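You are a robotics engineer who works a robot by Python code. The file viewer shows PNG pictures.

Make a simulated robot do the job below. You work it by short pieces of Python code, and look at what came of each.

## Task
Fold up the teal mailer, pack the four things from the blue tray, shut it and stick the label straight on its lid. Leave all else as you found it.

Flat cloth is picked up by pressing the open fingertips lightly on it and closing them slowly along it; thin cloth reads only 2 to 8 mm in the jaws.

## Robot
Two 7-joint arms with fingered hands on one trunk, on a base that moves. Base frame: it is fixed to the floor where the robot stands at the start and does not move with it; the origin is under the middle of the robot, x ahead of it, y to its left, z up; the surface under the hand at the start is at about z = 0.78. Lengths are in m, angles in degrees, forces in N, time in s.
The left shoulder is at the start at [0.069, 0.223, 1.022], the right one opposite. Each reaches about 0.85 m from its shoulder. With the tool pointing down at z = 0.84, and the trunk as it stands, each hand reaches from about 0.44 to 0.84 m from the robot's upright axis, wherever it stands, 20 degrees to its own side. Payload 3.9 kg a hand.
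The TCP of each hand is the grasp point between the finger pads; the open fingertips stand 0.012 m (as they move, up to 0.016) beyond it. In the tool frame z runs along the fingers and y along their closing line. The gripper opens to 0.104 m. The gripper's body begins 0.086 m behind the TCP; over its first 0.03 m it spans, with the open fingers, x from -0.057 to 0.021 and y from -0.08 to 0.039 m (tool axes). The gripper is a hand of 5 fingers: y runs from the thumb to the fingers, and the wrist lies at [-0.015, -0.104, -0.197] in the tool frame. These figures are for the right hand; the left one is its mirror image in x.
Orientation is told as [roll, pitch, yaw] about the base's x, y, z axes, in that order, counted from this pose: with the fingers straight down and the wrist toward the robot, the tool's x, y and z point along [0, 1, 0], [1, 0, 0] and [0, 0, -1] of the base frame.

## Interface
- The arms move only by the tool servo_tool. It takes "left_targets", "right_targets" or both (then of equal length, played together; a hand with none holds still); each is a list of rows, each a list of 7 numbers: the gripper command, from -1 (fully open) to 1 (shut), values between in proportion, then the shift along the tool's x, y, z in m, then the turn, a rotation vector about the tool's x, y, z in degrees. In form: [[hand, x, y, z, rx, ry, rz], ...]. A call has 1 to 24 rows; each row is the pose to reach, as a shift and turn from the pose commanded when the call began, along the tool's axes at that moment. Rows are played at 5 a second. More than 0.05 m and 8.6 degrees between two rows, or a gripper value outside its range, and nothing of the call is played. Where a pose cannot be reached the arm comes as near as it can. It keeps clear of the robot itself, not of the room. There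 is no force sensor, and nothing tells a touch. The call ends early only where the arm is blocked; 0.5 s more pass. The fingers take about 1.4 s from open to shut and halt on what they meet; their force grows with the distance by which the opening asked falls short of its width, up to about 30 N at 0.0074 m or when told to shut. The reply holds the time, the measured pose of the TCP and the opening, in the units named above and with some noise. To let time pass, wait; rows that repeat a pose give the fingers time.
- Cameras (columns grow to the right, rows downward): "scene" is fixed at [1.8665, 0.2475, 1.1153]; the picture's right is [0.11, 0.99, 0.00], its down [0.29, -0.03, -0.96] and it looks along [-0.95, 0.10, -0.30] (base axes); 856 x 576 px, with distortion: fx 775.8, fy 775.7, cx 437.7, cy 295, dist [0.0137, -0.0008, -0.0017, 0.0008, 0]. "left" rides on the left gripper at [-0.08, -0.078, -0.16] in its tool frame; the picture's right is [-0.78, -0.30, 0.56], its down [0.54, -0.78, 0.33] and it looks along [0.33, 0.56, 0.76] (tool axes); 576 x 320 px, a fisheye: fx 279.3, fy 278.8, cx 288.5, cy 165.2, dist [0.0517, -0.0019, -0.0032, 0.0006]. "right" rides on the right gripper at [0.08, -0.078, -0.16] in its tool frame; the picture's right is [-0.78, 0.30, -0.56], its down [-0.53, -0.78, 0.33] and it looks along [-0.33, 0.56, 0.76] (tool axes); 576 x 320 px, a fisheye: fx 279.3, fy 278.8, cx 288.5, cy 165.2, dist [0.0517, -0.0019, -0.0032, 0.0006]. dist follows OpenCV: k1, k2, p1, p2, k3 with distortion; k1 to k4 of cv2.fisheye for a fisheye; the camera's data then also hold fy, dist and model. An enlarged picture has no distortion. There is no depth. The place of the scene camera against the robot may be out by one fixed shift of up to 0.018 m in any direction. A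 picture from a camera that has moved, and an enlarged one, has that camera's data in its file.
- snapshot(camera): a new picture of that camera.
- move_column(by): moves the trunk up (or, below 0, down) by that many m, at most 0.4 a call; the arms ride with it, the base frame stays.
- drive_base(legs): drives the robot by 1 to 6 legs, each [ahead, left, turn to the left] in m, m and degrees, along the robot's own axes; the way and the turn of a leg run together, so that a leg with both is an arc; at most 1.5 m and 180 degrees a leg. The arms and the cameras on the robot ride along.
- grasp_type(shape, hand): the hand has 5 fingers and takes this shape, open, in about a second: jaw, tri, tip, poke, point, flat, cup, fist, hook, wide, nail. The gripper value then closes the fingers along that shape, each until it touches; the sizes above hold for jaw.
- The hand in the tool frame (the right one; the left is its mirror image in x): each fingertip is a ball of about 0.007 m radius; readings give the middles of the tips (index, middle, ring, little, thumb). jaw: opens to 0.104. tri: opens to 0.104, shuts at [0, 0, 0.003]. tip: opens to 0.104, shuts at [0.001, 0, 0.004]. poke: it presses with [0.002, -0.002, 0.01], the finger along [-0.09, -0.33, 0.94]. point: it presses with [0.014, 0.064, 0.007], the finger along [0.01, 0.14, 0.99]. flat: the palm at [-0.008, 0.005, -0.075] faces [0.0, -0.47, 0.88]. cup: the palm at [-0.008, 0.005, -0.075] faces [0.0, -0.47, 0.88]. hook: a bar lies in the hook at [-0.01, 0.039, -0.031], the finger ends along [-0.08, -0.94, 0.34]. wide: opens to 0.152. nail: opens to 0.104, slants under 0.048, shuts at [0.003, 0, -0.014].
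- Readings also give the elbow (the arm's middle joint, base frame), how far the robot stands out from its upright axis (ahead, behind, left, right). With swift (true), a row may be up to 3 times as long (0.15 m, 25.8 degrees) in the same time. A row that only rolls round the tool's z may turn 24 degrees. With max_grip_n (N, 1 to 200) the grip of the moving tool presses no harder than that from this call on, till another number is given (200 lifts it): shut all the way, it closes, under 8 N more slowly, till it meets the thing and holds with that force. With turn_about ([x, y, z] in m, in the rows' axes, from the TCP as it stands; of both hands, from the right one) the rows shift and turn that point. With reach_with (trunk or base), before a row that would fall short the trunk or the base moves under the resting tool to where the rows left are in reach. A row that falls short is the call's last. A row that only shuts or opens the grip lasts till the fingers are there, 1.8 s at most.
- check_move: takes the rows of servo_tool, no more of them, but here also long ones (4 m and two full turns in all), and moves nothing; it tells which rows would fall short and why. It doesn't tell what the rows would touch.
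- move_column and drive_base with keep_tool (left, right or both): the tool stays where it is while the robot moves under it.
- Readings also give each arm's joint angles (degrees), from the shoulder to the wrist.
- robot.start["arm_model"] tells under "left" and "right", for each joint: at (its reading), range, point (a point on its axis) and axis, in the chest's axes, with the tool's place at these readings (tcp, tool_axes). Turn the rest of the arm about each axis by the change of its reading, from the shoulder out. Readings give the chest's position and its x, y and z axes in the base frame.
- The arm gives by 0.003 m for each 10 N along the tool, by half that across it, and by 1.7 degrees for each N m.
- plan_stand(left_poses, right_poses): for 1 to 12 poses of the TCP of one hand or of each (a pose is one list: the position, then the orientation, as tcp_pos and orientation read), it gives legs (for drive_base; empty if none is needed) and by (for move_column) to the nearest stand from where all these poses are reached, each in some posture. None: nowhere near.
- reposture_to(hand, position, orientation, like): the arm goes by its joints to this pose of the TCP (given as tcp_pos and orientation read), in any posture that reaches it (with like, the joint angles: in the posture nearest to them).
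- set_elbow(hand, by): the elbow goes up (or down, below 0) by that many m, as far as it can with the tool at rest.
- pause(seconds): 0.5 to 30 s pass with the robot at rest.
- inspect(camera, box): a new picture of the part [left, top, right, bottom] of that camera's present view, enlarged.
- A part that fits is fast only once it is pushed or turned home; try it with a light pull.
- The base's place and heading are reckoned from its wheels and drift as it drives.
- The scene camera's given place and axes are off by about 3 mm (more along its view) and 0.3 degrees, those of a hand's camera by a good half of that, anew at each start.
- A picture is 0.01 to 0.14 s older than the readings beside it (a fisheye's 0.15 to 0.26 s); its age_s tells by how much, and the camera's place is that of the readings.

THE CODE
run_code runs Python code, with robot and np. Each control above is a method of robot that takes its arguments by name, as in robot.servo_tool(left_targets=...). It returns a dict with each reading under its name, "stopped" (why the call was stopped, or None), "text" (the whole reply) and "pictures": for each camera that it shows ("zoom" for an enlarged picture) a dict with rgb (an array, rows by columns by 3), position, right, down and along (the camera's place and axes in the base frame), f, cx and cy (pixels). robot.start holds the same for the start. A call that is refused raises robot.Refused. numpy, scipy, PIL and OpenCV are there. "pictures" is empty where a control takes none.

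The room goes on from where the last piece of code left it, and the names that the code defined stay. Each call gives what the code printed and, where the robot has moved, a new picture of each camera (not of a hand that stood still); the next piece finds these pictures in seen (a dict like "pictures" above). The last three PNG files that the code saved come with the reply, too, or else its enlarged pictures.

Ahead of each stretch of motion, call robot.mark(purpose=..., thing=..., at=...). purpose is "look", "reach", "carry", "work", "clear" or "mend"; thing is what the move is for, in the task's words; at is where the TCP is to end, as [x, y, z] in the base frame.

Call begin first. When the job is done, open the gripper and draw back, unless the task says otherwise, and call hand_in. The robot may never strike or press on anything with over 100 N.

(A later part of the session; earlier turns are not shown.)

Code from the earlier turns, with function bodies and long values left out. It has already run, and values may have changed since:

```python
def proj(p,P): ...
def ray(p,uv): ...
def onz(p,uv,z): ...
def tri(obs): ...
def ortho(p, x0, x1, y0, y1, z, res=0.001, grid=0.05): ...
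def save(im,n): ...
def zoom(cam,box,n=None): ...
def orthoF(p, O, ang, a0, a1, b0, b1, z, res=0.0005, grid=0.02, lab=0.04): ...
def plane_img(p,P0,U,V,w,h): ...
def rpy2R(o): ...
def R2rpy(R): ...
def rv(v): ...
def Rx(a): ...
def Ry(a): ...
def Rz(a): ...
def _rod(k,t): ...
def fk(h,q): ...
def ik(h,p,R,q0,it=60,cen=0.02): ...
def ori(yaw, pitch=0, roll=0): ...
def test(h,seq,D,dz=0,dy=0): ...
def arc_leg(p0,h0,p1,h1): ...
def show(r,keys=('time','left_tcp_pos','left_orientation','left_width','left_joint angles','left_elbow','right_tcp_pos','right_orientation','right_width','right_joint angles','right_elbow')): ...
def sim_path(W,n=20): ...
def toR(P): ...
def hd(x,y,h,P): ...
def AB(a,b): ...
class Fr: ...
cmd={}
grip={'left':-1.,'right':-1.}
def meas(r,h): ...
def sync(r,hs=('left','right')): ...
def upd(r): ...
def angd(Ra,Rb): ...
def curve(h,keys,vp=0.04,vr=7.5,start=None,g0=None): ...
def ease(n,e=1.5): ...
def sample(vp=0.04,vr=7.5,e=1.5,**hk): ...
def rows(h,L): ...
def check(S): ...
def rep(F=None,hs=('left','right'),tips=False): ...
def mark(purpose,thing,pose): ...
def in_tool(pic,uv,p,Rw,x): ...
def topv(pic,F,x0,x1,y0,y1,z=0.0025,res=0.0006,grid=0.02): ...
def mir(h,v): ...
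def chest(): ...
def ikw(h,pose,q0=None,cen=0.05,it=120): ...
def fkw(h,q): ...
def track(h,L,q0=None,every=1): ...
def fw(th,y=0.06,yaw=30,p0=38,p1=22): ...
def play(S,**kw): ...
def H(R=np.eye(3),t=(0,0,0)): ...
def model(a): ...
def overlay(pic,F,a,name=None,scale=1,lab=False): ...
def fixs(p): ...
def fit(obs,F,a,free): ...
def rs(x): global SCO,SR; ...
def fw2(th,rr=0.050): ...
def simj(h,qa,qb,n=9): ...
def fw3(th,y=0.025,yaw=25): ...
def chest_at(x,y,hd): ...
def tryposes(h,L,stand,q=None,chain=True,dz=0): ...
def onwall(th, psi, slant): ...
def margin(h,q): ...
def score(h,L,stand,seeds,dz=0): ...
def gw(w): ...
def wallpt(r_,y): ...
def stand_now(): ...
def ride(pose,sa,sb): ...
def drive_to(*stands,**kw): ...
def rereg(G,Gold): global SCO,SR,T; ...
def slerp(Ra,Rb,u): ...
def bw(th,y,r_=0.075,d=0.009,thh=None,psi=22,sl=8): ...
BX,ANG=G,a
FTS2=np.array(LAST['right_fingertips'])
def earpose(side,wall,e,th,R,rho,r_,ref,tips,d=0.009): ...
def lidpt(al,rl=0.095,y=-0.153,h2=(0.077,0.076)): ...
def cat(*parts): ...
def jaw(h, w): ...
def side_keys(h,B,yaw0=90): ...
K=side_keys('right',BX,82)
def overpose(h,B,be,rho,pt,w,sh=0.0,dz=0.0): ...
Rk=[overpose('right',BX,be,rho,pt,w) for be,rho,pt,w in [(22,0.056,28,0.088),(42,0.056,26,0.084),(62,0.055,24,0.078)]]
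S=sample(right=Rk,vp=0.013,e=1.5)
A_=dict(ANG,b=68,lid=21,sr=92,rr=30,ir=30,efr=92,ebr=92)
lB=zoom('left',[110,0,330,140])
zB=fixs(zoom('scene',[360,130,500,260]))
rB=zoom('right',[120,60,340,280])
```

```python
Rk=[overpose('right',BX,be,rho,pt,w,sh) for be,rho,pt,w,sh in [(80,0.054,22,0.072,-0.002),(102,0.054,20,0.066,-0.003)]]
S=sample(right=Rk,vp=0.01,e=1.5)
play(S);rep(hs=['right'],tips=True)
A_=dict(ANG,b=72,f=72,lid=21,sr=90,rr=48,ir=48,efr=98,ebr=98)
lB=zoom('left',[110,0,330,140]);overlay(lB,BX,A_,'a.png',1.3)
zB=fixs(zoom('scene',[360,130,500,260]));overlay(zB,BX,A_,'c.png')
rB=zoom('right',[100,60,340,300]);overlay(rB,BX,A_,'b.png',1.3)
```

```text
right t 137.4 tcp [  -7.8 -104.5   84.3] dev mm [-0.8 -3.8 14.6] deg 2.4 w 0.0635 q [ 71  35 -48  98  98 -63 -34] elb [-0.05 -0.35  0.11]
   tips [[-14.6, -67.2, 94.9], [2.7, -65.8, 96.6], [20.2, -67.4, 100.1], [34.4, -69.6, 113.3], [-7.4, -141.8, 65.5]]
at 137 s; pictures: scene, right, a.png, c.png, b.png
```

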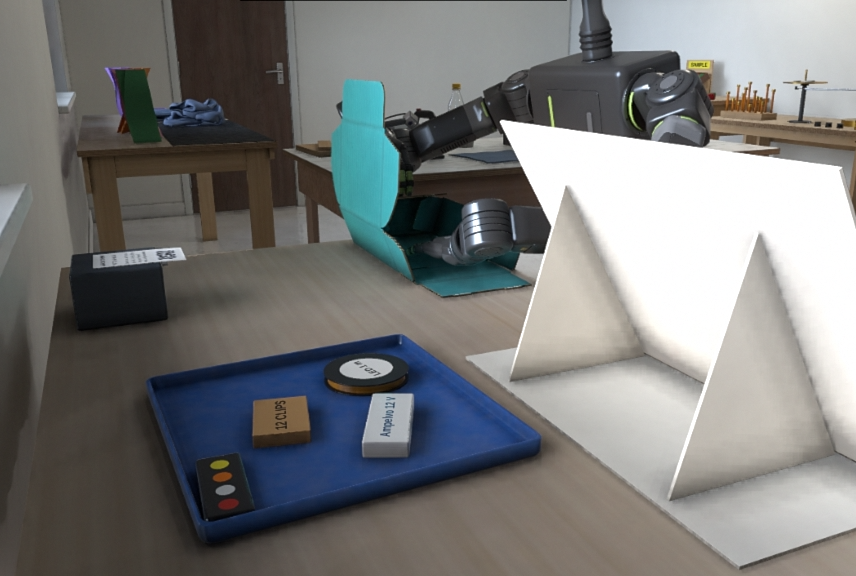

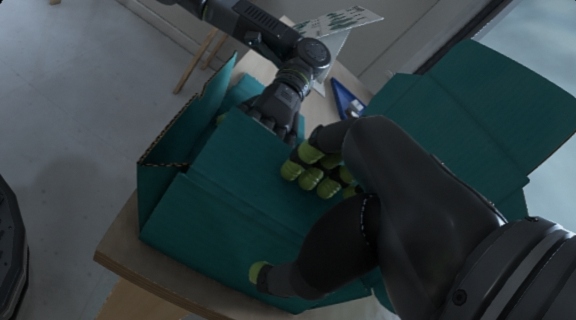

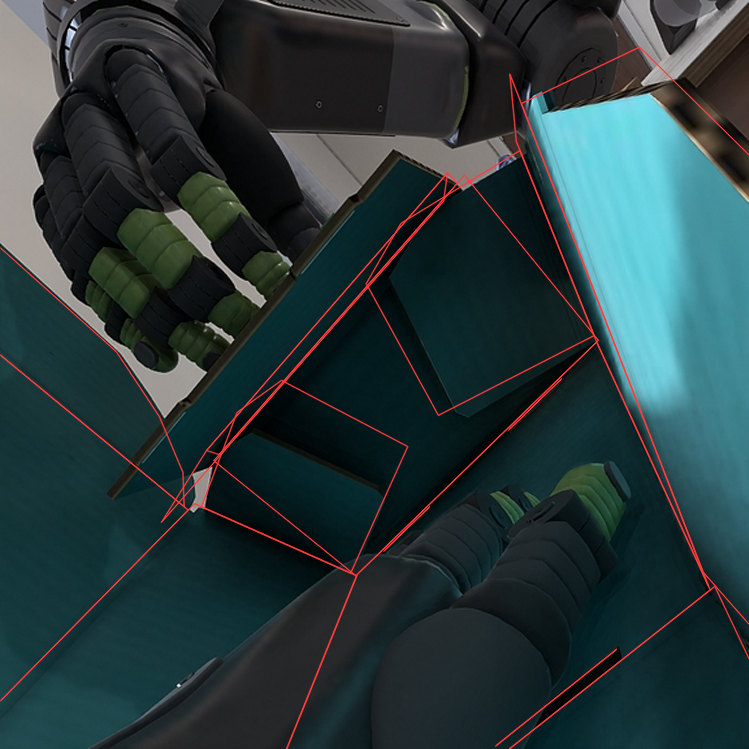

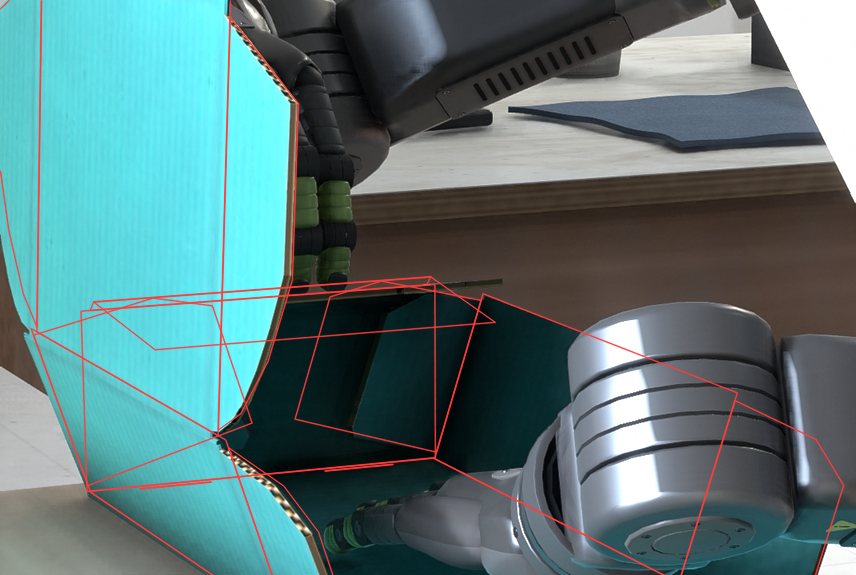

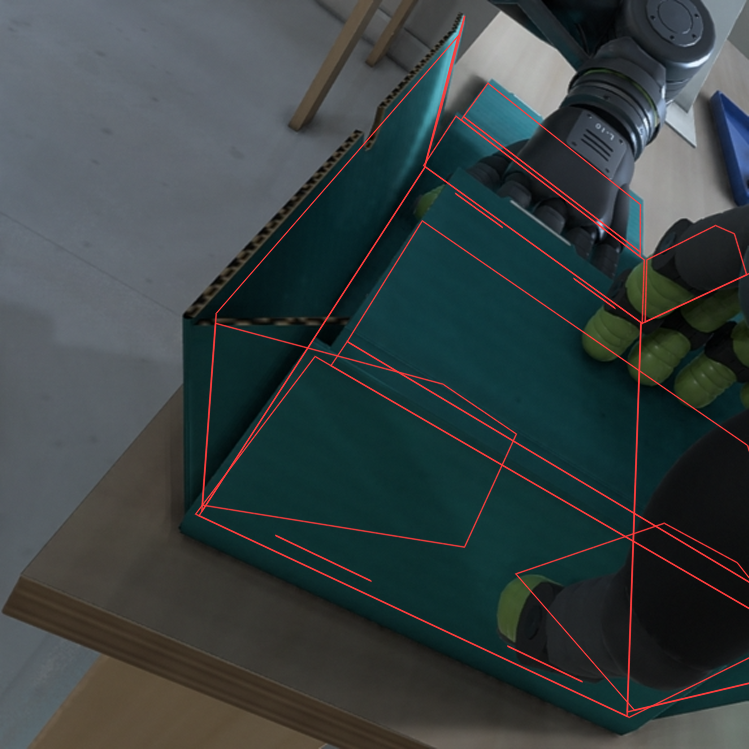

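```python
FTSL=FTS2*[-1,1,1];FML=FTSL[1]
print(BX.l(cmd['left'][0]+cmd['left'][1]@FML),R2rpy(BX.R.T@cmd['left'][1]))
pr=cmd['right'];Rk=[(pr[0]+[0,0,0.008],pr[1],grip['right'])]
Lk=[BX.pose([-0.012,0.025,0.05],ori(-92,17),FML),BX.pose([-0.03,0.035,0.108],ori(-88,16),FML),BX.pose([-0.125,0.04,0.108],ori(-76,15),FML),BX.pose([-0.16,0.03,0.07],ori(-70,15),FML),BX.pose([-0.15,0.025,0.048],ori(-70,15),FML)]
Pk=[BX.pose([-0.130,0.025,0.049],ori(-70,15),FML),BX.pose([-0.111,0.025,0.05],ori(-70,15),FML)]
S=cat(dict(left=Lk,right=Rk,vp=0.035,e=1.5),dict(left=Pk,vp=0.012,e=1.5))
track('left',S['left'],every=4)
if check(S):
    mark('mend','teal mailer front wall',Pk[-1]);play(S);rep(tips=True)
    A_=dict(ANG,b=70,f=90,lid=21,sr=94,rr=40,ir=40,efr=94,ebr=120)
    zB=fixs(zoom('scene',[360,130,540,290]));overlay(zB,BX,A_,'c.png')
    rB=zoom('right',[100,20,340,260]);overlay(rB,BX,A_,'b.png',1.3)
```

```text
[-0.01820518  0.00848675 -0.01786583] [  0.         -17.         -93.03429022]
  0 [ 63.  34. -41.  65. 106. -91. -83.] err 0.000 0.0 elb [-0.2   0.42  0.08] wr [0.1  0.41 0.1 ]
  4 [ 67.  46. -37.  83. 112. -90. -64.] err 0.000 0.0 elb [-0.23  0.47  0.12] wr [0.05 0.43 0.22]
  8 [ 35.  78. -24. 122. 120. -60. -54.] err 0.000 0.0 elb [-0.4   0.54  0.18] wr [-0.12  0.42  0.21]
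  12 [ 32.  73. -27. 121. 112. -57. -52.] err 0.000 0.0 elb [-0.39  0.53  0.15] wr [-0.12  0.41  0.17]
  15 [ 37.  67. -28. 116. 109. -61. -51.] err 0.000 0.0 elb [-0.37  0.52  0.13] wr [-0.09  0.41  0.17]
check(16 rows): every row is in reach
left t 141.1 tcp [-153.3  113.1    4.1] dev mm [-0.5  0.1  1. ] deg 0.2 w 0.0002 q [ 37  68 -28 118 109 -61 -49] elb [-0.37  0.53  0.12]
   tips [[-134.0, 29.3, 49.5], [-110.0, 25.4, 52.1], [-91.0, 40.2, 55.9], [-80.1, 72.8, 58.9], [-176.8, 59.0, 63.3]]
right t 141.1 tcp [ -5.4 -98.5  81.1] dev mm [1.6 2.2 3.4] deg 0.5 w 0.0659 q [ 72  34 -49  98  96 -64 -32] elb [-0.05 -0.35  0.12]
   tips [[-11.1, -60.8, 91.3], [6.0, -57.9, 92.9], [22.9, -61.1, 95.5], [37.1, -63.0, 108.7], [-5.4, -136.5, 63.6]]
at 141 s; pictures: scene, right, left, c.png, b.png
```

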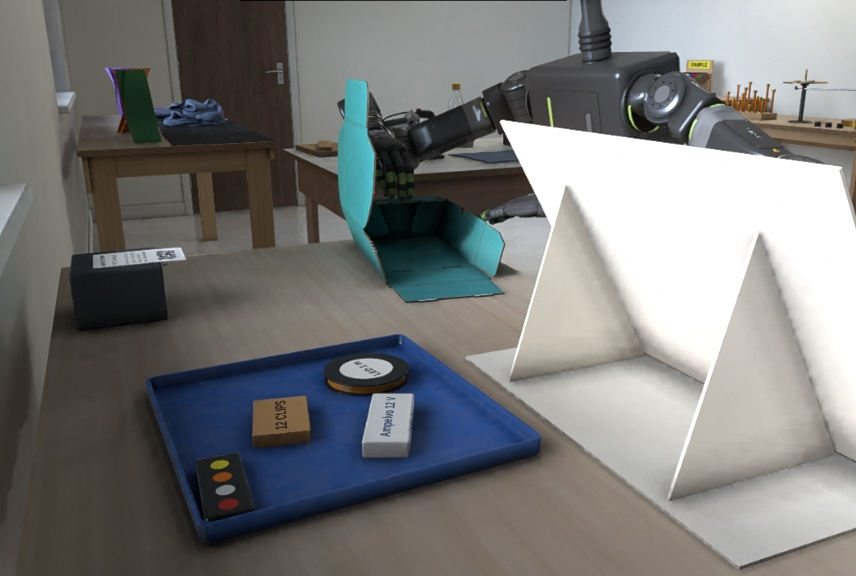

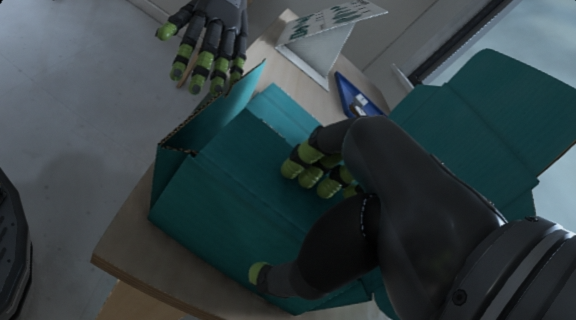

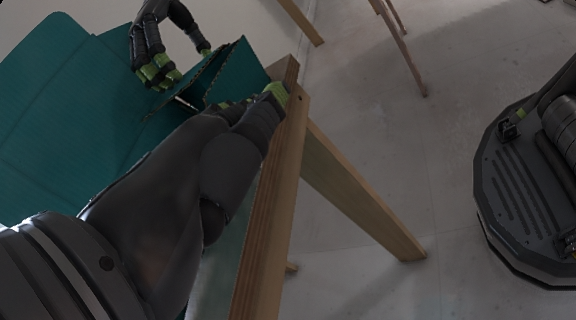

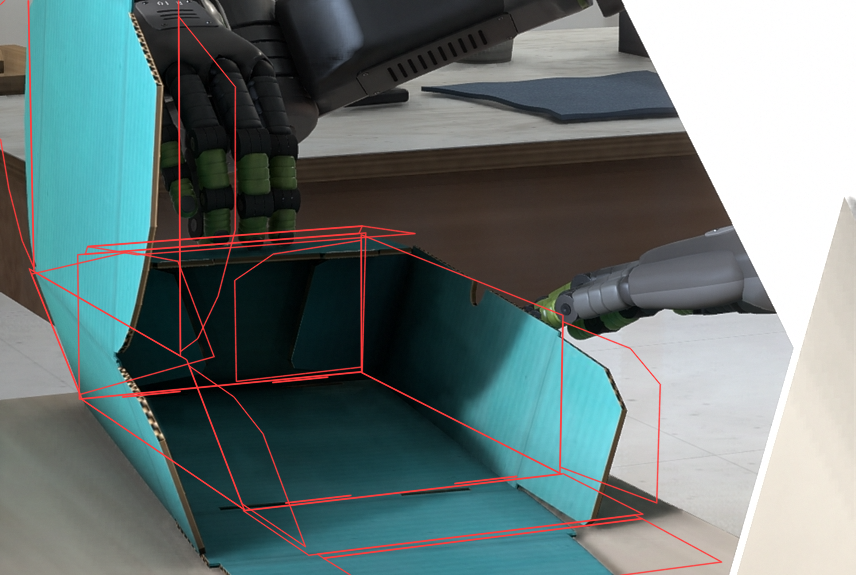

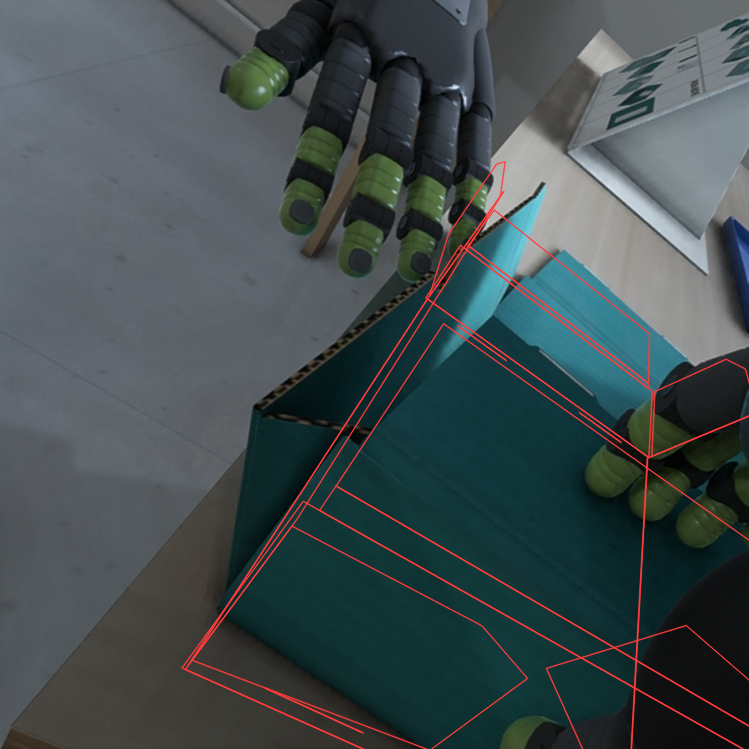

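```python
import inspect as _i
print(ANG)
s=robot.snapshot(camera='scene'); l=robot.snapshot(camera='left'); r_=robot.snapshot(camera='right')
print(s['text'])
sc=fixs(s['pictures']['scene']); lp=l['pictures']['left']; rp=r_['pictures']['right']
zB=fixs(zoom('scene',[360,130,540,290]))
from PIL import Image
Image.fromarray(zB['rgb']).save('a.png');Image.fromarray(lp['rgb']).resize((1152,640)).save('b.png');Image.fromarray(rp['rgb']).resize((1152,640)).save('c.png')
```

```text
{'f': 70, 'b': 74, 'lid': 25.2, 'tuck': 0, 'efl': -8, 'efr': 81, 'ebl': 0, 'ebr': 80, 'sl': 0, 'sr': np.float64(-0.7527170572836006), 'rl': 0, 'rr': 0, 'il': 0, 'ir': 0, 'dl': 0, 'dr': 2}
taken
at 141 s; pictures: a.png, b.png, c.png
```

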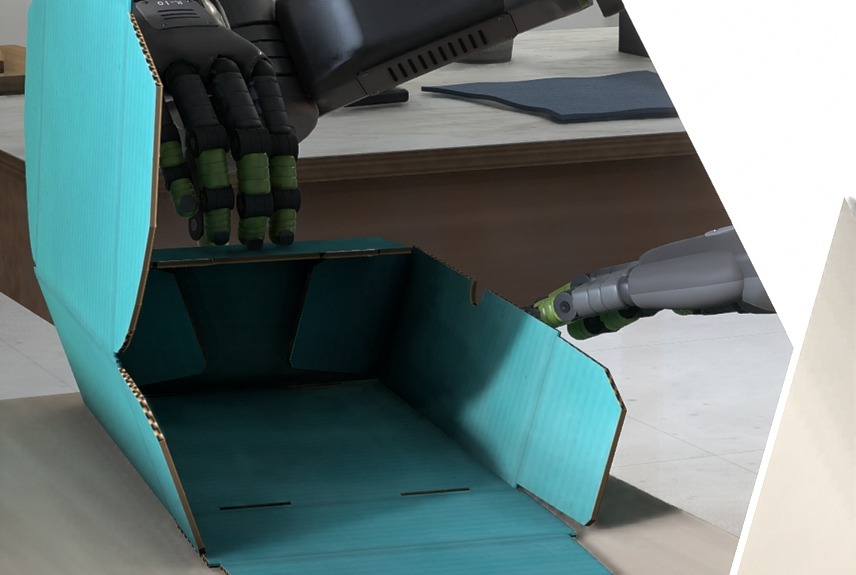

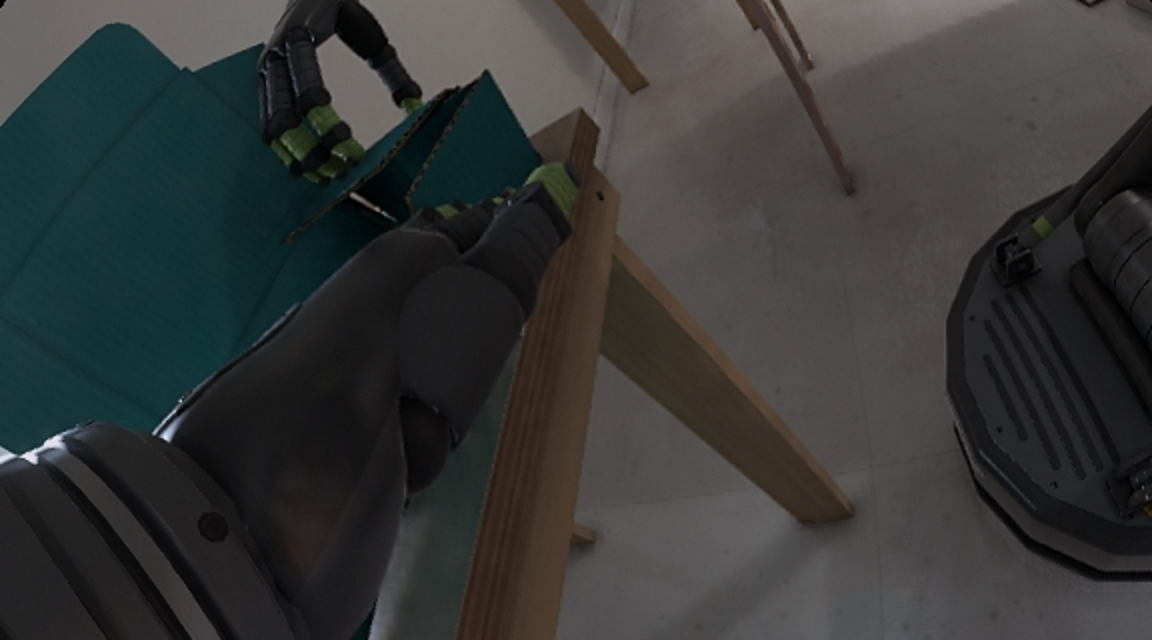

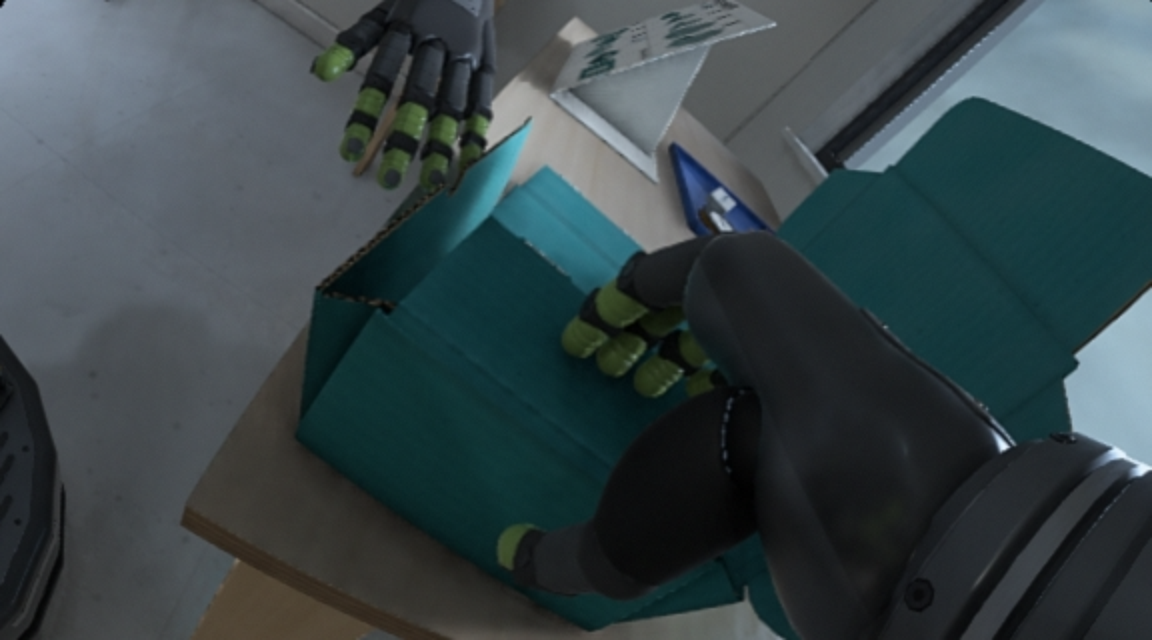

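```python
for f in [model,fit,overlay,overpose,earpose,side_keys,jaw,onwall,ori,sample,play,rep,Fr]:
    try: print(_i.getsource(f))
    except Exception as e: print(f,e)
m=model(ANG)
for k,v in m.items(): print(k,np.round(np.array(v),4).tolist())
rep(BX,tips=True)
```

```text
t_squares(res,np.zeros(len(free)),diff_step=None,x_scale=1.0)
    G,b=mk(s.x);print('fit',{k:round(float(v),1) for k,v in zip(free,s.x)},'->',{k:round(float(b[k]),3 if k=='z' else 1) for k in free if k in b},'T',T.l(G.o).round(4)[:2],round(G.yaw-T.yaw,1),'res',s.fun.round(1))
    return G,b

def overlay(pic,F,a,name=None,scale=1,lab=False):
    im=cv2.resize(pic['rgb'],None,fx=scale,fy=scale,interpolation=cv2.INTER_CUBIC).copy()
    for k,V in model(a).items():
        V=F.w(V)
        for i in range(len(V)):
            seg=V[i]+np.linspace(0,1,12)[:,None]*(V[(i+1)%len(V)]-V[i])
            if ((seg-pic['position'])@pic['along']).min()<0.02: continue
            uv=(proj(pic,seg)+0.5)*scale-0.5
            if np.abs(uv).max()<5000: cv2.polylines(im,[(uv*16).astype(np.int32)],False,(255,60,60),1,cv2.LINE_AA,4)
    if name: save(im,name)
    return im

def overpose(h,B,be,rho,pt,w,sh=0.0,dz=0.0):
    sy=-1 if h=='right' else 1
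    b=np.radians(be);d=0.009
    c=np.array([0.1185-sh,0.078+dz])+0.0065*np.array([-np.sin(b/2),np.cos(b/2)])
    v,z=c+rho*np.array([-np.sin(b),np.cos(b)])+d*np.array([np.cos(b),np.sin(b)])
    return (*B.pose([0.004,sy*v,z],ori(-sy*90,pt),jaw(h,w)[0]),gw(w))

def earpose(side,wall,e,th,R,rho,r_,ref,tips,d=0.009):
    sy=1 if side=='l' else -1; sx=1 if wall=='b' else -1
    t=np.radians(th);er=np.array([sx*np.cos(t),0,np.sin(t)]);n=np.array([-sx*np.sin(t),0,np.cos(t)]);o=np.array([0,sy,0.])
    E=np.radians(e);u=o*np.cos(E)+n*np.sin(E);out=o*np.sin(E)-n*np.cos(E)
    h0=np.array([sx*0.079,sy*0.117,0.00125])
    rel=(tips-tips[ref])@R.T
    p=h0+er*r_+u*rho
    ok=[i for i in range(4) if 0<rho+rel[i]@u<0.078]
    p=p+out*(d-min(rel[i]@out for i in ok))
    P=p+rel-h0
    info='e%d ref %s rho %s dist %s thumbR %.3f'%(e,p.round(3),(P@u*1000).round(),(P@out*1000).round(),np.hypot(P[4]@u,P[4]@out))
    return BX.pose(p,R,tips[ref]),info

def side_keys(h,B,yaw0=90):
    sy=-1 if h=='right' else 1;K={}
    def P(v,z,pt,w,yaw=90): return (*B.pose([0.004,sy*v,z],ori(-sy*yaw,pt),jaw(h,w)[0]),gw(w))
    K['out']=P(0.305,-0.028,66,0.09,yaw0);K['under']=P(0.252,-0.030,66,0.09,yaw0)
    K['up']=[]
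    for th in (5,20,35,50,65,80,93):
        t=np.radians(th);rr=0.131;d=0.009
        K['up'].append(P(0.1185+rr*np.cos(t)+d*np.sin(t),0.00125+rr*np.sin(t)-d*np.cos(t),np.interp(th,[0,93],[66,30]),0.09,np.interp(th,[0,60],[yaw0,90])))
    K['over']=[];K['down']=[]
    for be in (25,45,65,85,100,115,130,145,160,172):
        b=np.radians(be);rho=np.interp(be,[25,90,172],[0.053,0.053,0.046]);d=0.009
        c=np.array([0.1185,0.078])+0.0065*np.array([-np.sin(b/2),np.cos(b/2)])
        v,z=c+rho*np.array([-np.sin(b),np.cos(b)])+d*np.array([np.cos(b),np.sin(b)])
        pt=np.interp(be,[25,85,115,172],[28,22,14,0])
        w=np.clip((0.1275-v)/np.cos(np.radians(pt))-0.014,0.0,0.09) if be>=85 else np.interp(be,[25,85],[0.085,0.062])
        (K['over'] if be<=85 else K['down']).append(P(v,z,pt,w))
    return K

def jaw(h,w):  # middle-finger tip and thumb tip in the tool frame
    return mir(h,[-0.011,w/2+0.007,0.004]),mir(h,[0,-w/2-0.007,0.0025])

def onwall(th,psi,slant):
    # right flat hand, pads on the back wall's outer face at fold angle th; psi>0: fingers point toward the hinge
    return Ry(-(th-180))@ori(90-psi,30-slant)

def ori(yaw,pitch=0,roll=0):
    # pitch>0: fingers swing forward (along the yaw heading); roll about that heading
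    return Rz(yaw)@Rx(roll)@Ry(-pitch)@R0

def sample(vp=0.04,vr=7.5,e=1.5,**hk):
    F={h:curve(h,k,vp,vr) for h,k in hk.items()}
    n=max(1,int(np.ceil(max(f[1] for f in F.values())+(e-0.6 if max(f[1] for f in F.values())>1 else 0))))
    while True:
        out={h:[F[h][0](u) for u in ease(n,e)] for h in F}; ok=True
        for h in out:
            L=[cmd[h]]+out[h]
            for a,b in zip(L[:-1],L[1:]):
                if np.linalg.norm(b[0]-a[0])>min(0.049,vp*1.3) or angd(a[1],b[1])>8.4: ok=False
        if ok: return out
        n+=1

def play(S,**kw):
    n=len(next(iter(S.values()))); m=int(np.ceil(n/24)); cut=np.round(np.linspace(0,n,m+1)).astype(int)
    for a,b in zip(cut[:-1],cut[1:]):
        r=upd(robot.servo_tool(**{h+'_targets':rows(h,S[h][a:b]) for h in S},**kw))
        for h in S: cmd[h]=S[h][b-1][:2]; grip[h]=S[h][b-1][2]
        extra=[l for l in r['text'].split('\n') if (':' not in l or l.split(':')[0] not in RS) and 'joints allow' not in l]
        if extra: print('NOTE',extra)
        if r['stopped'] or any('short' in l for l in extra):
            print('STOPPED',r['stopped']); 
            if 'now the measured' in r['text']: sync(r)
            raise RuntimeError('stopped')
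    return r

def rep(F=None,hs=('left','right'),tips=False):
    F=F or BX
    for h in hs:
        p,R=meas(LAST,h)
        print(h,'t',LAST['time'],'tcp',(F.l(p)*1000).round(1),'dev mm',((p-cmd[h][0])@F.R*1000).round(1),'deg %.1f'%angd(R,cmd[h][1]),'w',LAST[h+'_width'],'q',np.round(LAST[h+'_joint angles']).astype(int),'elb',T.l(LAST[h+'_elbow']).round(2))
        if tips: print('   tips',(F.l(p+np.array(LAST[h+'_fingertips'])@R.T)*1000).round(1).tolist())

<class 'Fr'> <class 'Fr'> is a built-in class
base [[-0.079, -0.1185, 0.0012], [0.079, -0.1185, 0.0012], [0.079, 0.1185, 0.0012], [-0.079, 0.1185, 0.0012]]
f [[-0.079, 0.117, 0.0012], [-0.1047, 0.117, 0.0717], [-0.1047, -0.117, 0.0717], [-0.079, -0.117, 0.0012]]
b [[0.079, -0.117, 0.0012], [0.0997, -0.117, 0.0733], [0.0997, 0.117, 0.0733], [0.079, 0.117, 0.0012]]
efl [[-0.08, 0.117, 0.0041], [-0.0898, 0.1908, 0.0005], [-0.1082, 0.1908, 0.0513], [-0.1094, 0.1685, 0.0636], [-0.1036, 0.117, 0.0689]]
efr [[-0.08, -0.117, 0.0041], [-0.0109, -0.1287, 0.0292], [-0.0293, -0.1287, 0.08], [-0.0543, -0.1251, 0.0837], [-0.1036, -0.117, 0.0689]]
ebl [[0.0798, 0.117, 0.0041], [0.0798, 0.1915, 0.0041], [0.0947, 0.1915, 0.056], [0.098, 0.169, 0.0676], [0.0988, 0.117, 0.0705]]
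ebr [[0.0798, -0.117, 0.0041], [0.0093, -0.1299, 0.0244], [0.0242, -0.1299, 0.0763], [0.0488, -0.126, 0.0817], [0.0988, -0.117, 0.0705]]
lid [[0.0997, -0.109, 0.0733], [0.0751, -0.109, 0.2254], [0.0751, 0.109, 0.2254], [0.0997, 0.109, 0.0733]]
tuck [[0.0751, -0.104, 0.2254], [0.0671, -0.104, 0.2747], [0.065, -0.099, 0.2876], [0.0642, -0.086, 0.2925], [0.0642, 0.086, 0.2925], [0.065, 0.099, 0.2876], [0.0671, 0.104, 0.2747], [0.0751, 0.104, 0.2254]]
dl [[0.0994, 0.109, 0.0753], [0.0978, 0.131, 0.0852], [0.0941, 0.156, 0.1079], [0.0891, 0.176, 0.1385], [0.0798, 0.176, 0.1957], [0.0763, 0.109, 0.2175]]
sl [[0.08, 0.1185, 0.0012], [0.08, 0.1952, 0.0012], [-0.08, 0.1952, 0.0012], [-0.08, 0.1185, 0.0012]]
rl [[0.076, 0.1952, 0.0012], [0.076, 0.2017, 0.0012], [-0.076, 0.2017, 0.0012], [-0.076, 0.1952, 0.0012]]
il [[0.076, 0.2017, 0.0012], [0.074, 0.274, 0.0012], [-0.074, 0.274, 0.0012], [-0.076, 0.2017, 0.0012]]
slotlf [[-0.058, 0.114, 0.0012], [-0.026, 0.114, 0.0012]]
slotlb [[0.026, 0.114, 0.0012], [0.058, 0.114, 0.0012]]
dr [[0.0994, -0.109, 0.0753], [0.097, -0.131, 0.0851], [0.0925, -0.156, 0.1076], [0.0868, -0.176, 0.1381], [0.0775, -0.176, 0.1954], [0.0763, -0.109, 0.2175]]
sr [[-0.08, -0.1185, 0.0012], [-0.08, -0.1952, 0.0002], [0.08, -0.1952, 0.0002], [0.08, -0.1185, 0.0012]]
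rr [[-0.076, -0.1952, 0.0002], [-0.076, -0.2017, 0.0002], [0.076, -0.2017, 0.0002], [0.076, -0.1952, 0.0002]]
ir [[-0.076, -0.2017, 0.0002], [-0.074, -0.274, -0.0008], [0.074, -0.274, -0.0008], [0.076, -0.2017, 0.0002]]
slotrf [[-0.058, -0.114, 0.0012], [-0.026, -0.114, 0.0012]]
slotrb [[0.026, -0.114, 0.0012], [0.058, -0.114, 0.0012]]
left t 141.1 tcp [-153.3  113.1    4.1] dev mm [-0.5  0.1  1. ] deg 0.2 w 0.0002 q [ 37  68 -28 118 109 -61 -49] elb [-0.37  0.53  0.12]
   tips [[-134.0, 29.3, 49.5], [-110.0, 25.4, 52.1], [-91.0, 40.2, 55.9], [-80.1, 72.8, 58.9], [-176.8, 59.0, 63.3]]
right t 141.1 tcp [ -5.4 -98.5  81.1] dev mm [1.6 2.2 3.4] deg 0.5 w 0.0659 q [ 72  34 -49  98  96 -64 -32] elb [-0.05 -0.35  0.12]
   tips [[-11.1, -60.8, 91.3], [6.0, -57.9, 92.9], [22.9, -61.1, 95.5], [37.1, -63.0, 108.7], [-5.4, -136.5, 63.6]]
at 141 s; pictures: none, as the robot has not moved
```

```python
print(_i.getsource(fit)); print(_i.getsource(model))
A=dict(ANG); A.update(sr=92,rr=45,ir=45,efr=105,ebr=105,f=70,b=72,lid=20)
obs=[(zB,(220,508),'slotlb',1),(zB,(289,504),'slotlb',0),(zB,(402,493),'slotlf',1),(zB,(469,488),'slotlf',0),
     (zB,(417,248),'f',2),(zB,(560,330),'f',1),(zB,(517,487),'f',0),(zB,(380,379),'f',3),
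     (rp,(318/2,288/2),'f',2),(rp,(298/2,436/2),'base',0),(rp,(590/2,630/2),'base',1),(rp,(546/2,166/2),'il',2),(zB,(120,355),'b',2)]
G,A2=fit(obs,BX,A,['x','y','yaw','f','b'])
```

```text
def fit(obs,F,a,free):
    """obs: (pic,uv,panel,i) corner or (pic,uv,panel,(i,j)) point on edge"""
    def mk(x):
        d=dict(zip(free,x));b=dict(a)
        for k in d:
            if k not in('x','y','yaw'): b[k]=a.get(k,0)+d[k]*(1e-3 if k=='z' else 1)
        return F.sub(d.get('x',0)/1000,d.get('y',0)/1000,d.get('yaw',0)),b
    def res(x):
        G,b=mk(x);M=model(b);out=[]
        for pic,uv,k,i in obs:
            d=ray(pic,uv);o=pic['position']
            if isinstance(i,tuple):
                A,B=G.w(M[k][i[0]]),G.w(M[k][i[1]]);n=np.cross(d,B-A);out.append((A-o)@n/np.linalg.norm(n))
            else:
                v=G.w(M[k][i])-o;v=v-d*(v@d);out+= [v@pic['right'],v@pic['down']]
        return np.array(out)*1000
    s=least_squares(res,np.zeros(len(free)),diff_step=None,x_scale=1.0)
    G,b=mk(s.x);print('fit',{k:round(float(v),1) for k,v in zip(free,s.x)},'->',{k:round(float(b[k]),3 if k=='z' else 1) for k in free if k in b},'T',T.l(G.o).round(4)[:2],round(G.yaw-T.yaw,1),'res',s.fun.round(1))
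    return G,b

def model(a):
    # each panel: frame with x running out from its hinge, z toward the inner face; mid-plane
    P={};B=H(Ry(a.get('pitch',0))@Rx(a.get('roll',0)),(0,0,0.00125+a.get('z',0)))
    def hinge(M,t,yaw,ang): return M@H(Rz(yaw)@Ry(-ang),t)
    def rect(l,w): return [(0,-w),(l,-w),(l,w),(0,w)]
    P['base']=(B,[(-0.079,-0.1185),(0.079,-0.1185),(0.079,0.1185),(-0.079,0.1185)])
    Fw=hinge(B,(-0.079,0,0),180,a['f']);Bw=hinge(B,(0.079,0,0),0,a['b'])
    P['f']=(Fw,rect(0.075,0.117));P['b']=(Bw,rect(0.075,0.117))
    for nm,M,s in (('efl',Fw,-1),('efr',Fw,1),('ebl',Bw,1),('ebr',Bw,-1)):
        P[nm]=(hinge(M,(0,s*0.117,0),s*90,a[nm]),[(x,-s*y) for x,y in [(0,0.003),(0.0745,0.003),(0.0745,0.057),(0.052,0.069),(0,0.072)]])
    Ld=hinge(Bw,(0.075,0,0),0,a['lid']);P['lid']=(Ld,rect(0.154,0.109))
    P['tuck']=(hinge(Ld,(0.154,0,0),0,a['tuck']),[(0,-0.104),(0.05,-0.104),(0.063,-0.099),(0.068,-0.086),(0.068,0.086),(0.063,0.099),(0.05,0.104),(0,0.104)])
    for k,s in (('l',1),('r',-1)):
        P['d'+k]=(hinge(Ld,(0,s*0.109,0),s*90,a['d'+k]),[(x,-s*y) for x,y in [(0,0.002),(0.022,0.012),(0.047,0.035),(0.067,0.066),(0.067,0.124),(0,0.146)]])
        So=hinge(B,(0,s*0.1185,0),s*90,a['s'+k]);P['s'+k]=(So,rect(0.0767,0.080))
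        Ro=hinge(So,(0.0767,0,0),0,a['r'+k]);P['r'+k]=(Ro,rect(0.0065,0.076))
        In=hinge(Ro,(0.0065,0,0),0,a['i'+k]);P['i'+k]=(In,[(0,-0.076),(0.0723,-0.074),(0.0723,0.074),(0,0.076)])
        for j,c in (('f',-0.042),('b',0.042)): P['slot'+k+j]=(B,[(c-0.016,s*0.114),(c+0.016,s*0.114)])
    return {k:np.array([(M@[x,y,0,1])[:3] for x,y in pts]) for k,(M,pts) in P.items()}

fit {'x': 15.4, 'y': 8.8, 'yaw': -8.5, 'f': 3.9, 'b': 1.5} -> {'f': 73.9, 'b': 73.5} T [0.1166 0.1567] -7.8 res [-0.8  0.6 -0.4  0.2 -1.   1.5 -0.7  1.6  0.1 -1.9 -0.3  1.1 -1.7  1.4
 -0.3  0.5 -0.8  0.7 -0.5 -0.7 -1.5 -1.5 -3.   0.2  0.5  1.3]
at 141 s; pictures: none, as the robot has not moved
```

```python
BX=G;ANG=A2
zC=fixs(zoom('scene',[378,185,468,245]))
Image.fromarray(zC['rgb']).save('a.png')
overlay(zB,BX,ANG,'b.png',1.4);overlay(rp,BX,ANG,'c.png',2)
rep(BX,tips=True)
```

```text
left t 141.1 tcp [-182.3   78.1    4.1] dev mm [-0.5  0.   1. ] deg 0.2 w 0.0002 q [ 37  68 -28 118 109 -61 -49] elb [-0.37  0.53  0.12]
   tips [[-150.8, -1.9, 49.5], [-126.5, -2.3, 52.1], [-109.8, 15.3, 55.9], [-103.9, 49.2, 58.9], [-197.5, 21.1, 63.3]]
right t 141.1 tcp [  -4.6 -109.2   81.1] dev mm [1.2 2.4 3.4] deg 0.5 w 0.0659 q [ 72  34 -49  98  96 -64 -32] elb [-0.05 -0.35  0.12]
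   tips [[-15.8, -72.7, 91.3], [0.6, -67.3, 92.9], [17.8, -68.0, 95.5], [32.2, -67.8, 108.7], [1.0, -146.7, 63.6]]
at 141 s; pictures: a.png, b.png, c.png
```

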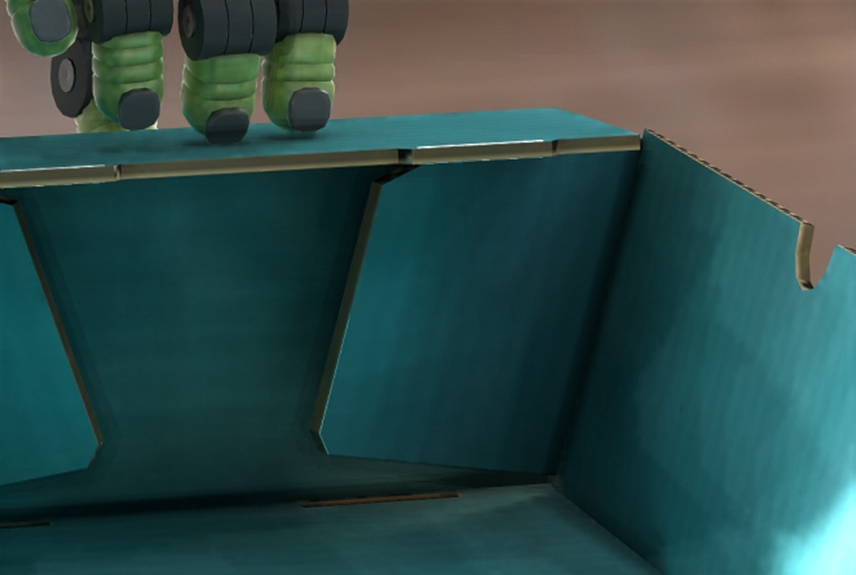

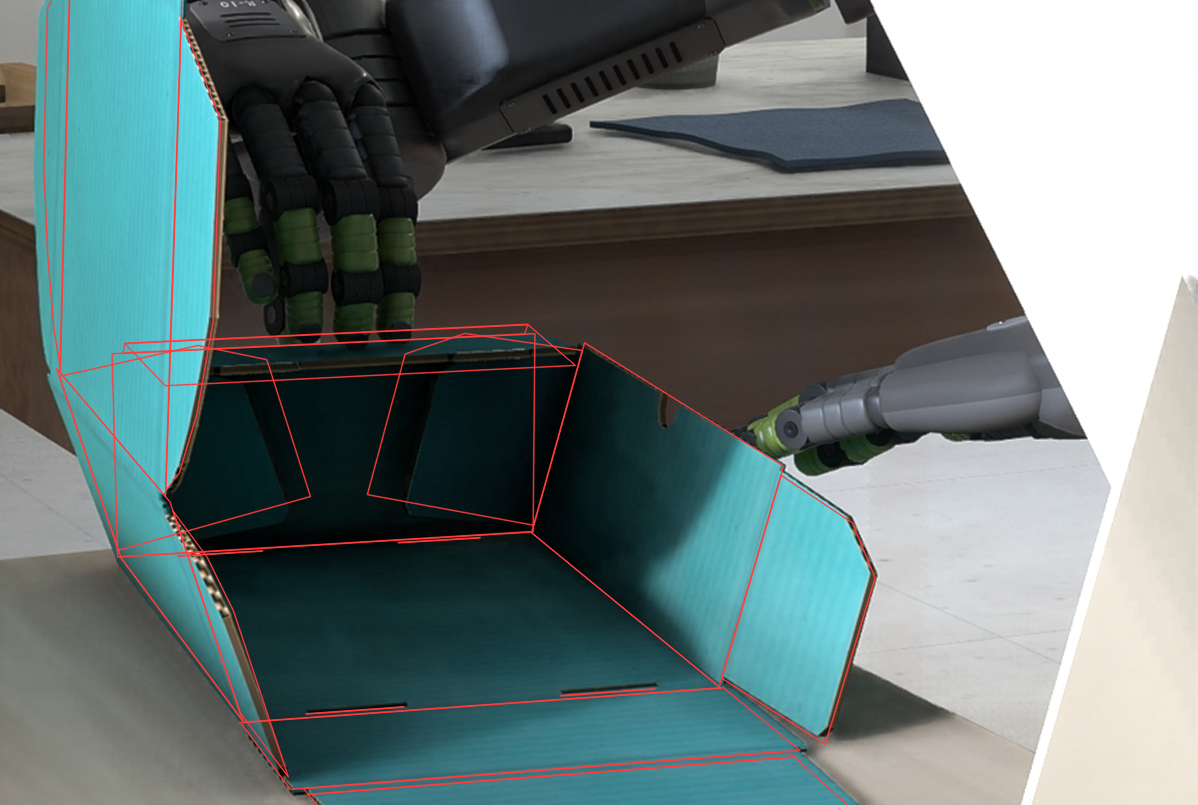

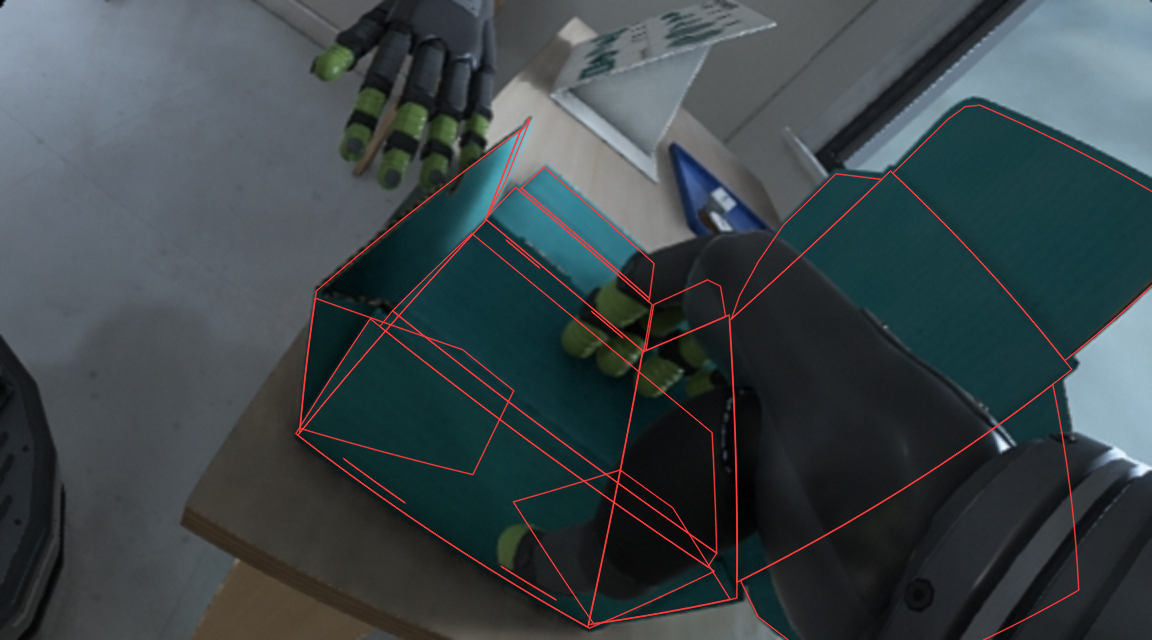

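```python
obs=[(zC,(320,452),'efr',1),(zC,(378,182),'efr',2),(zC,(95,468),'ebr',1),(zC,(14,201),'ebr',2),(zC,(640,143),'ir',1),(zC,(200,168),'ir',(1,2)),
     (rp,(376/2,310/2),'sr',1),(rp,(340/2,373/2),'sr',(0,1)),(rp,(492/2,218/2),'ir',1),(zC,(556,110),'rr',1),(zC,(300,121),'rr',(1,2))]
G,A3=fit(obs,BX,ANG,['efr','ebr','sr','rr','ir'])
overlay(zC,BX,A3,'a.png',1.4);overlay(rp,BX,A3,'c.png',2)
m=model(A3)
for k in ['efr','ebr','sr','rr','ir']: print(k,(m[k]*1000).round(1).tolist())
```

```text
fit {'efr': 17.6, 'ebr': 23.9, 'sr': 4.6, 'rr': 13.4, 'ir': -25.0} -> {'efr': 122.6, 'ebr': 128.9, 'sr': 96.6, 'rr': 58.4, 'ir': 20.0} T [0.1166 0.1567] -7.8 res [-1.  -1.1  1.8 -0.8  1.1  0.6  0.4  1.3  1.7 -0.3  0.9  0.6 -0.3 -1.9
 -3.  -0.7  0.6 -0.1 -0.2]
efr [[-79.8, -117.0, 4.1], [-19.5, -76.9, 21.5], [-34.4, -76.9, 73.4], [-56.0, -89.0, 79.7], [-98.9, -117.0, 70.4]]
ebr [[79.9, -117.0, 4.1], [24.2, -70.2, 20.6], [39.6, -70.2, 72.4], [59.8, -84.4, 78.9], [99.4, -117.0, 70.3]]
sr [[-80.0, -118.5, 1.2], [-80.0, -109.6, 77.4], [80.0, -109.6, 77.4], [80.0, -118.5, 1.2]]
rr [[-76.0, -109.6, 77.4], [-76.0, -103.7, 80.2], [76.0, -103.7, 80.2], [76.0, -109.6, 77.4]]
ir [[-76.0, -103.7, 80.2], [-74.0, -31.7, 86.4], [74.0, -31.7, 86.4], [76.0, -103.7, 80.2]]
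at 141 s; pictures: a.png, c.png
```

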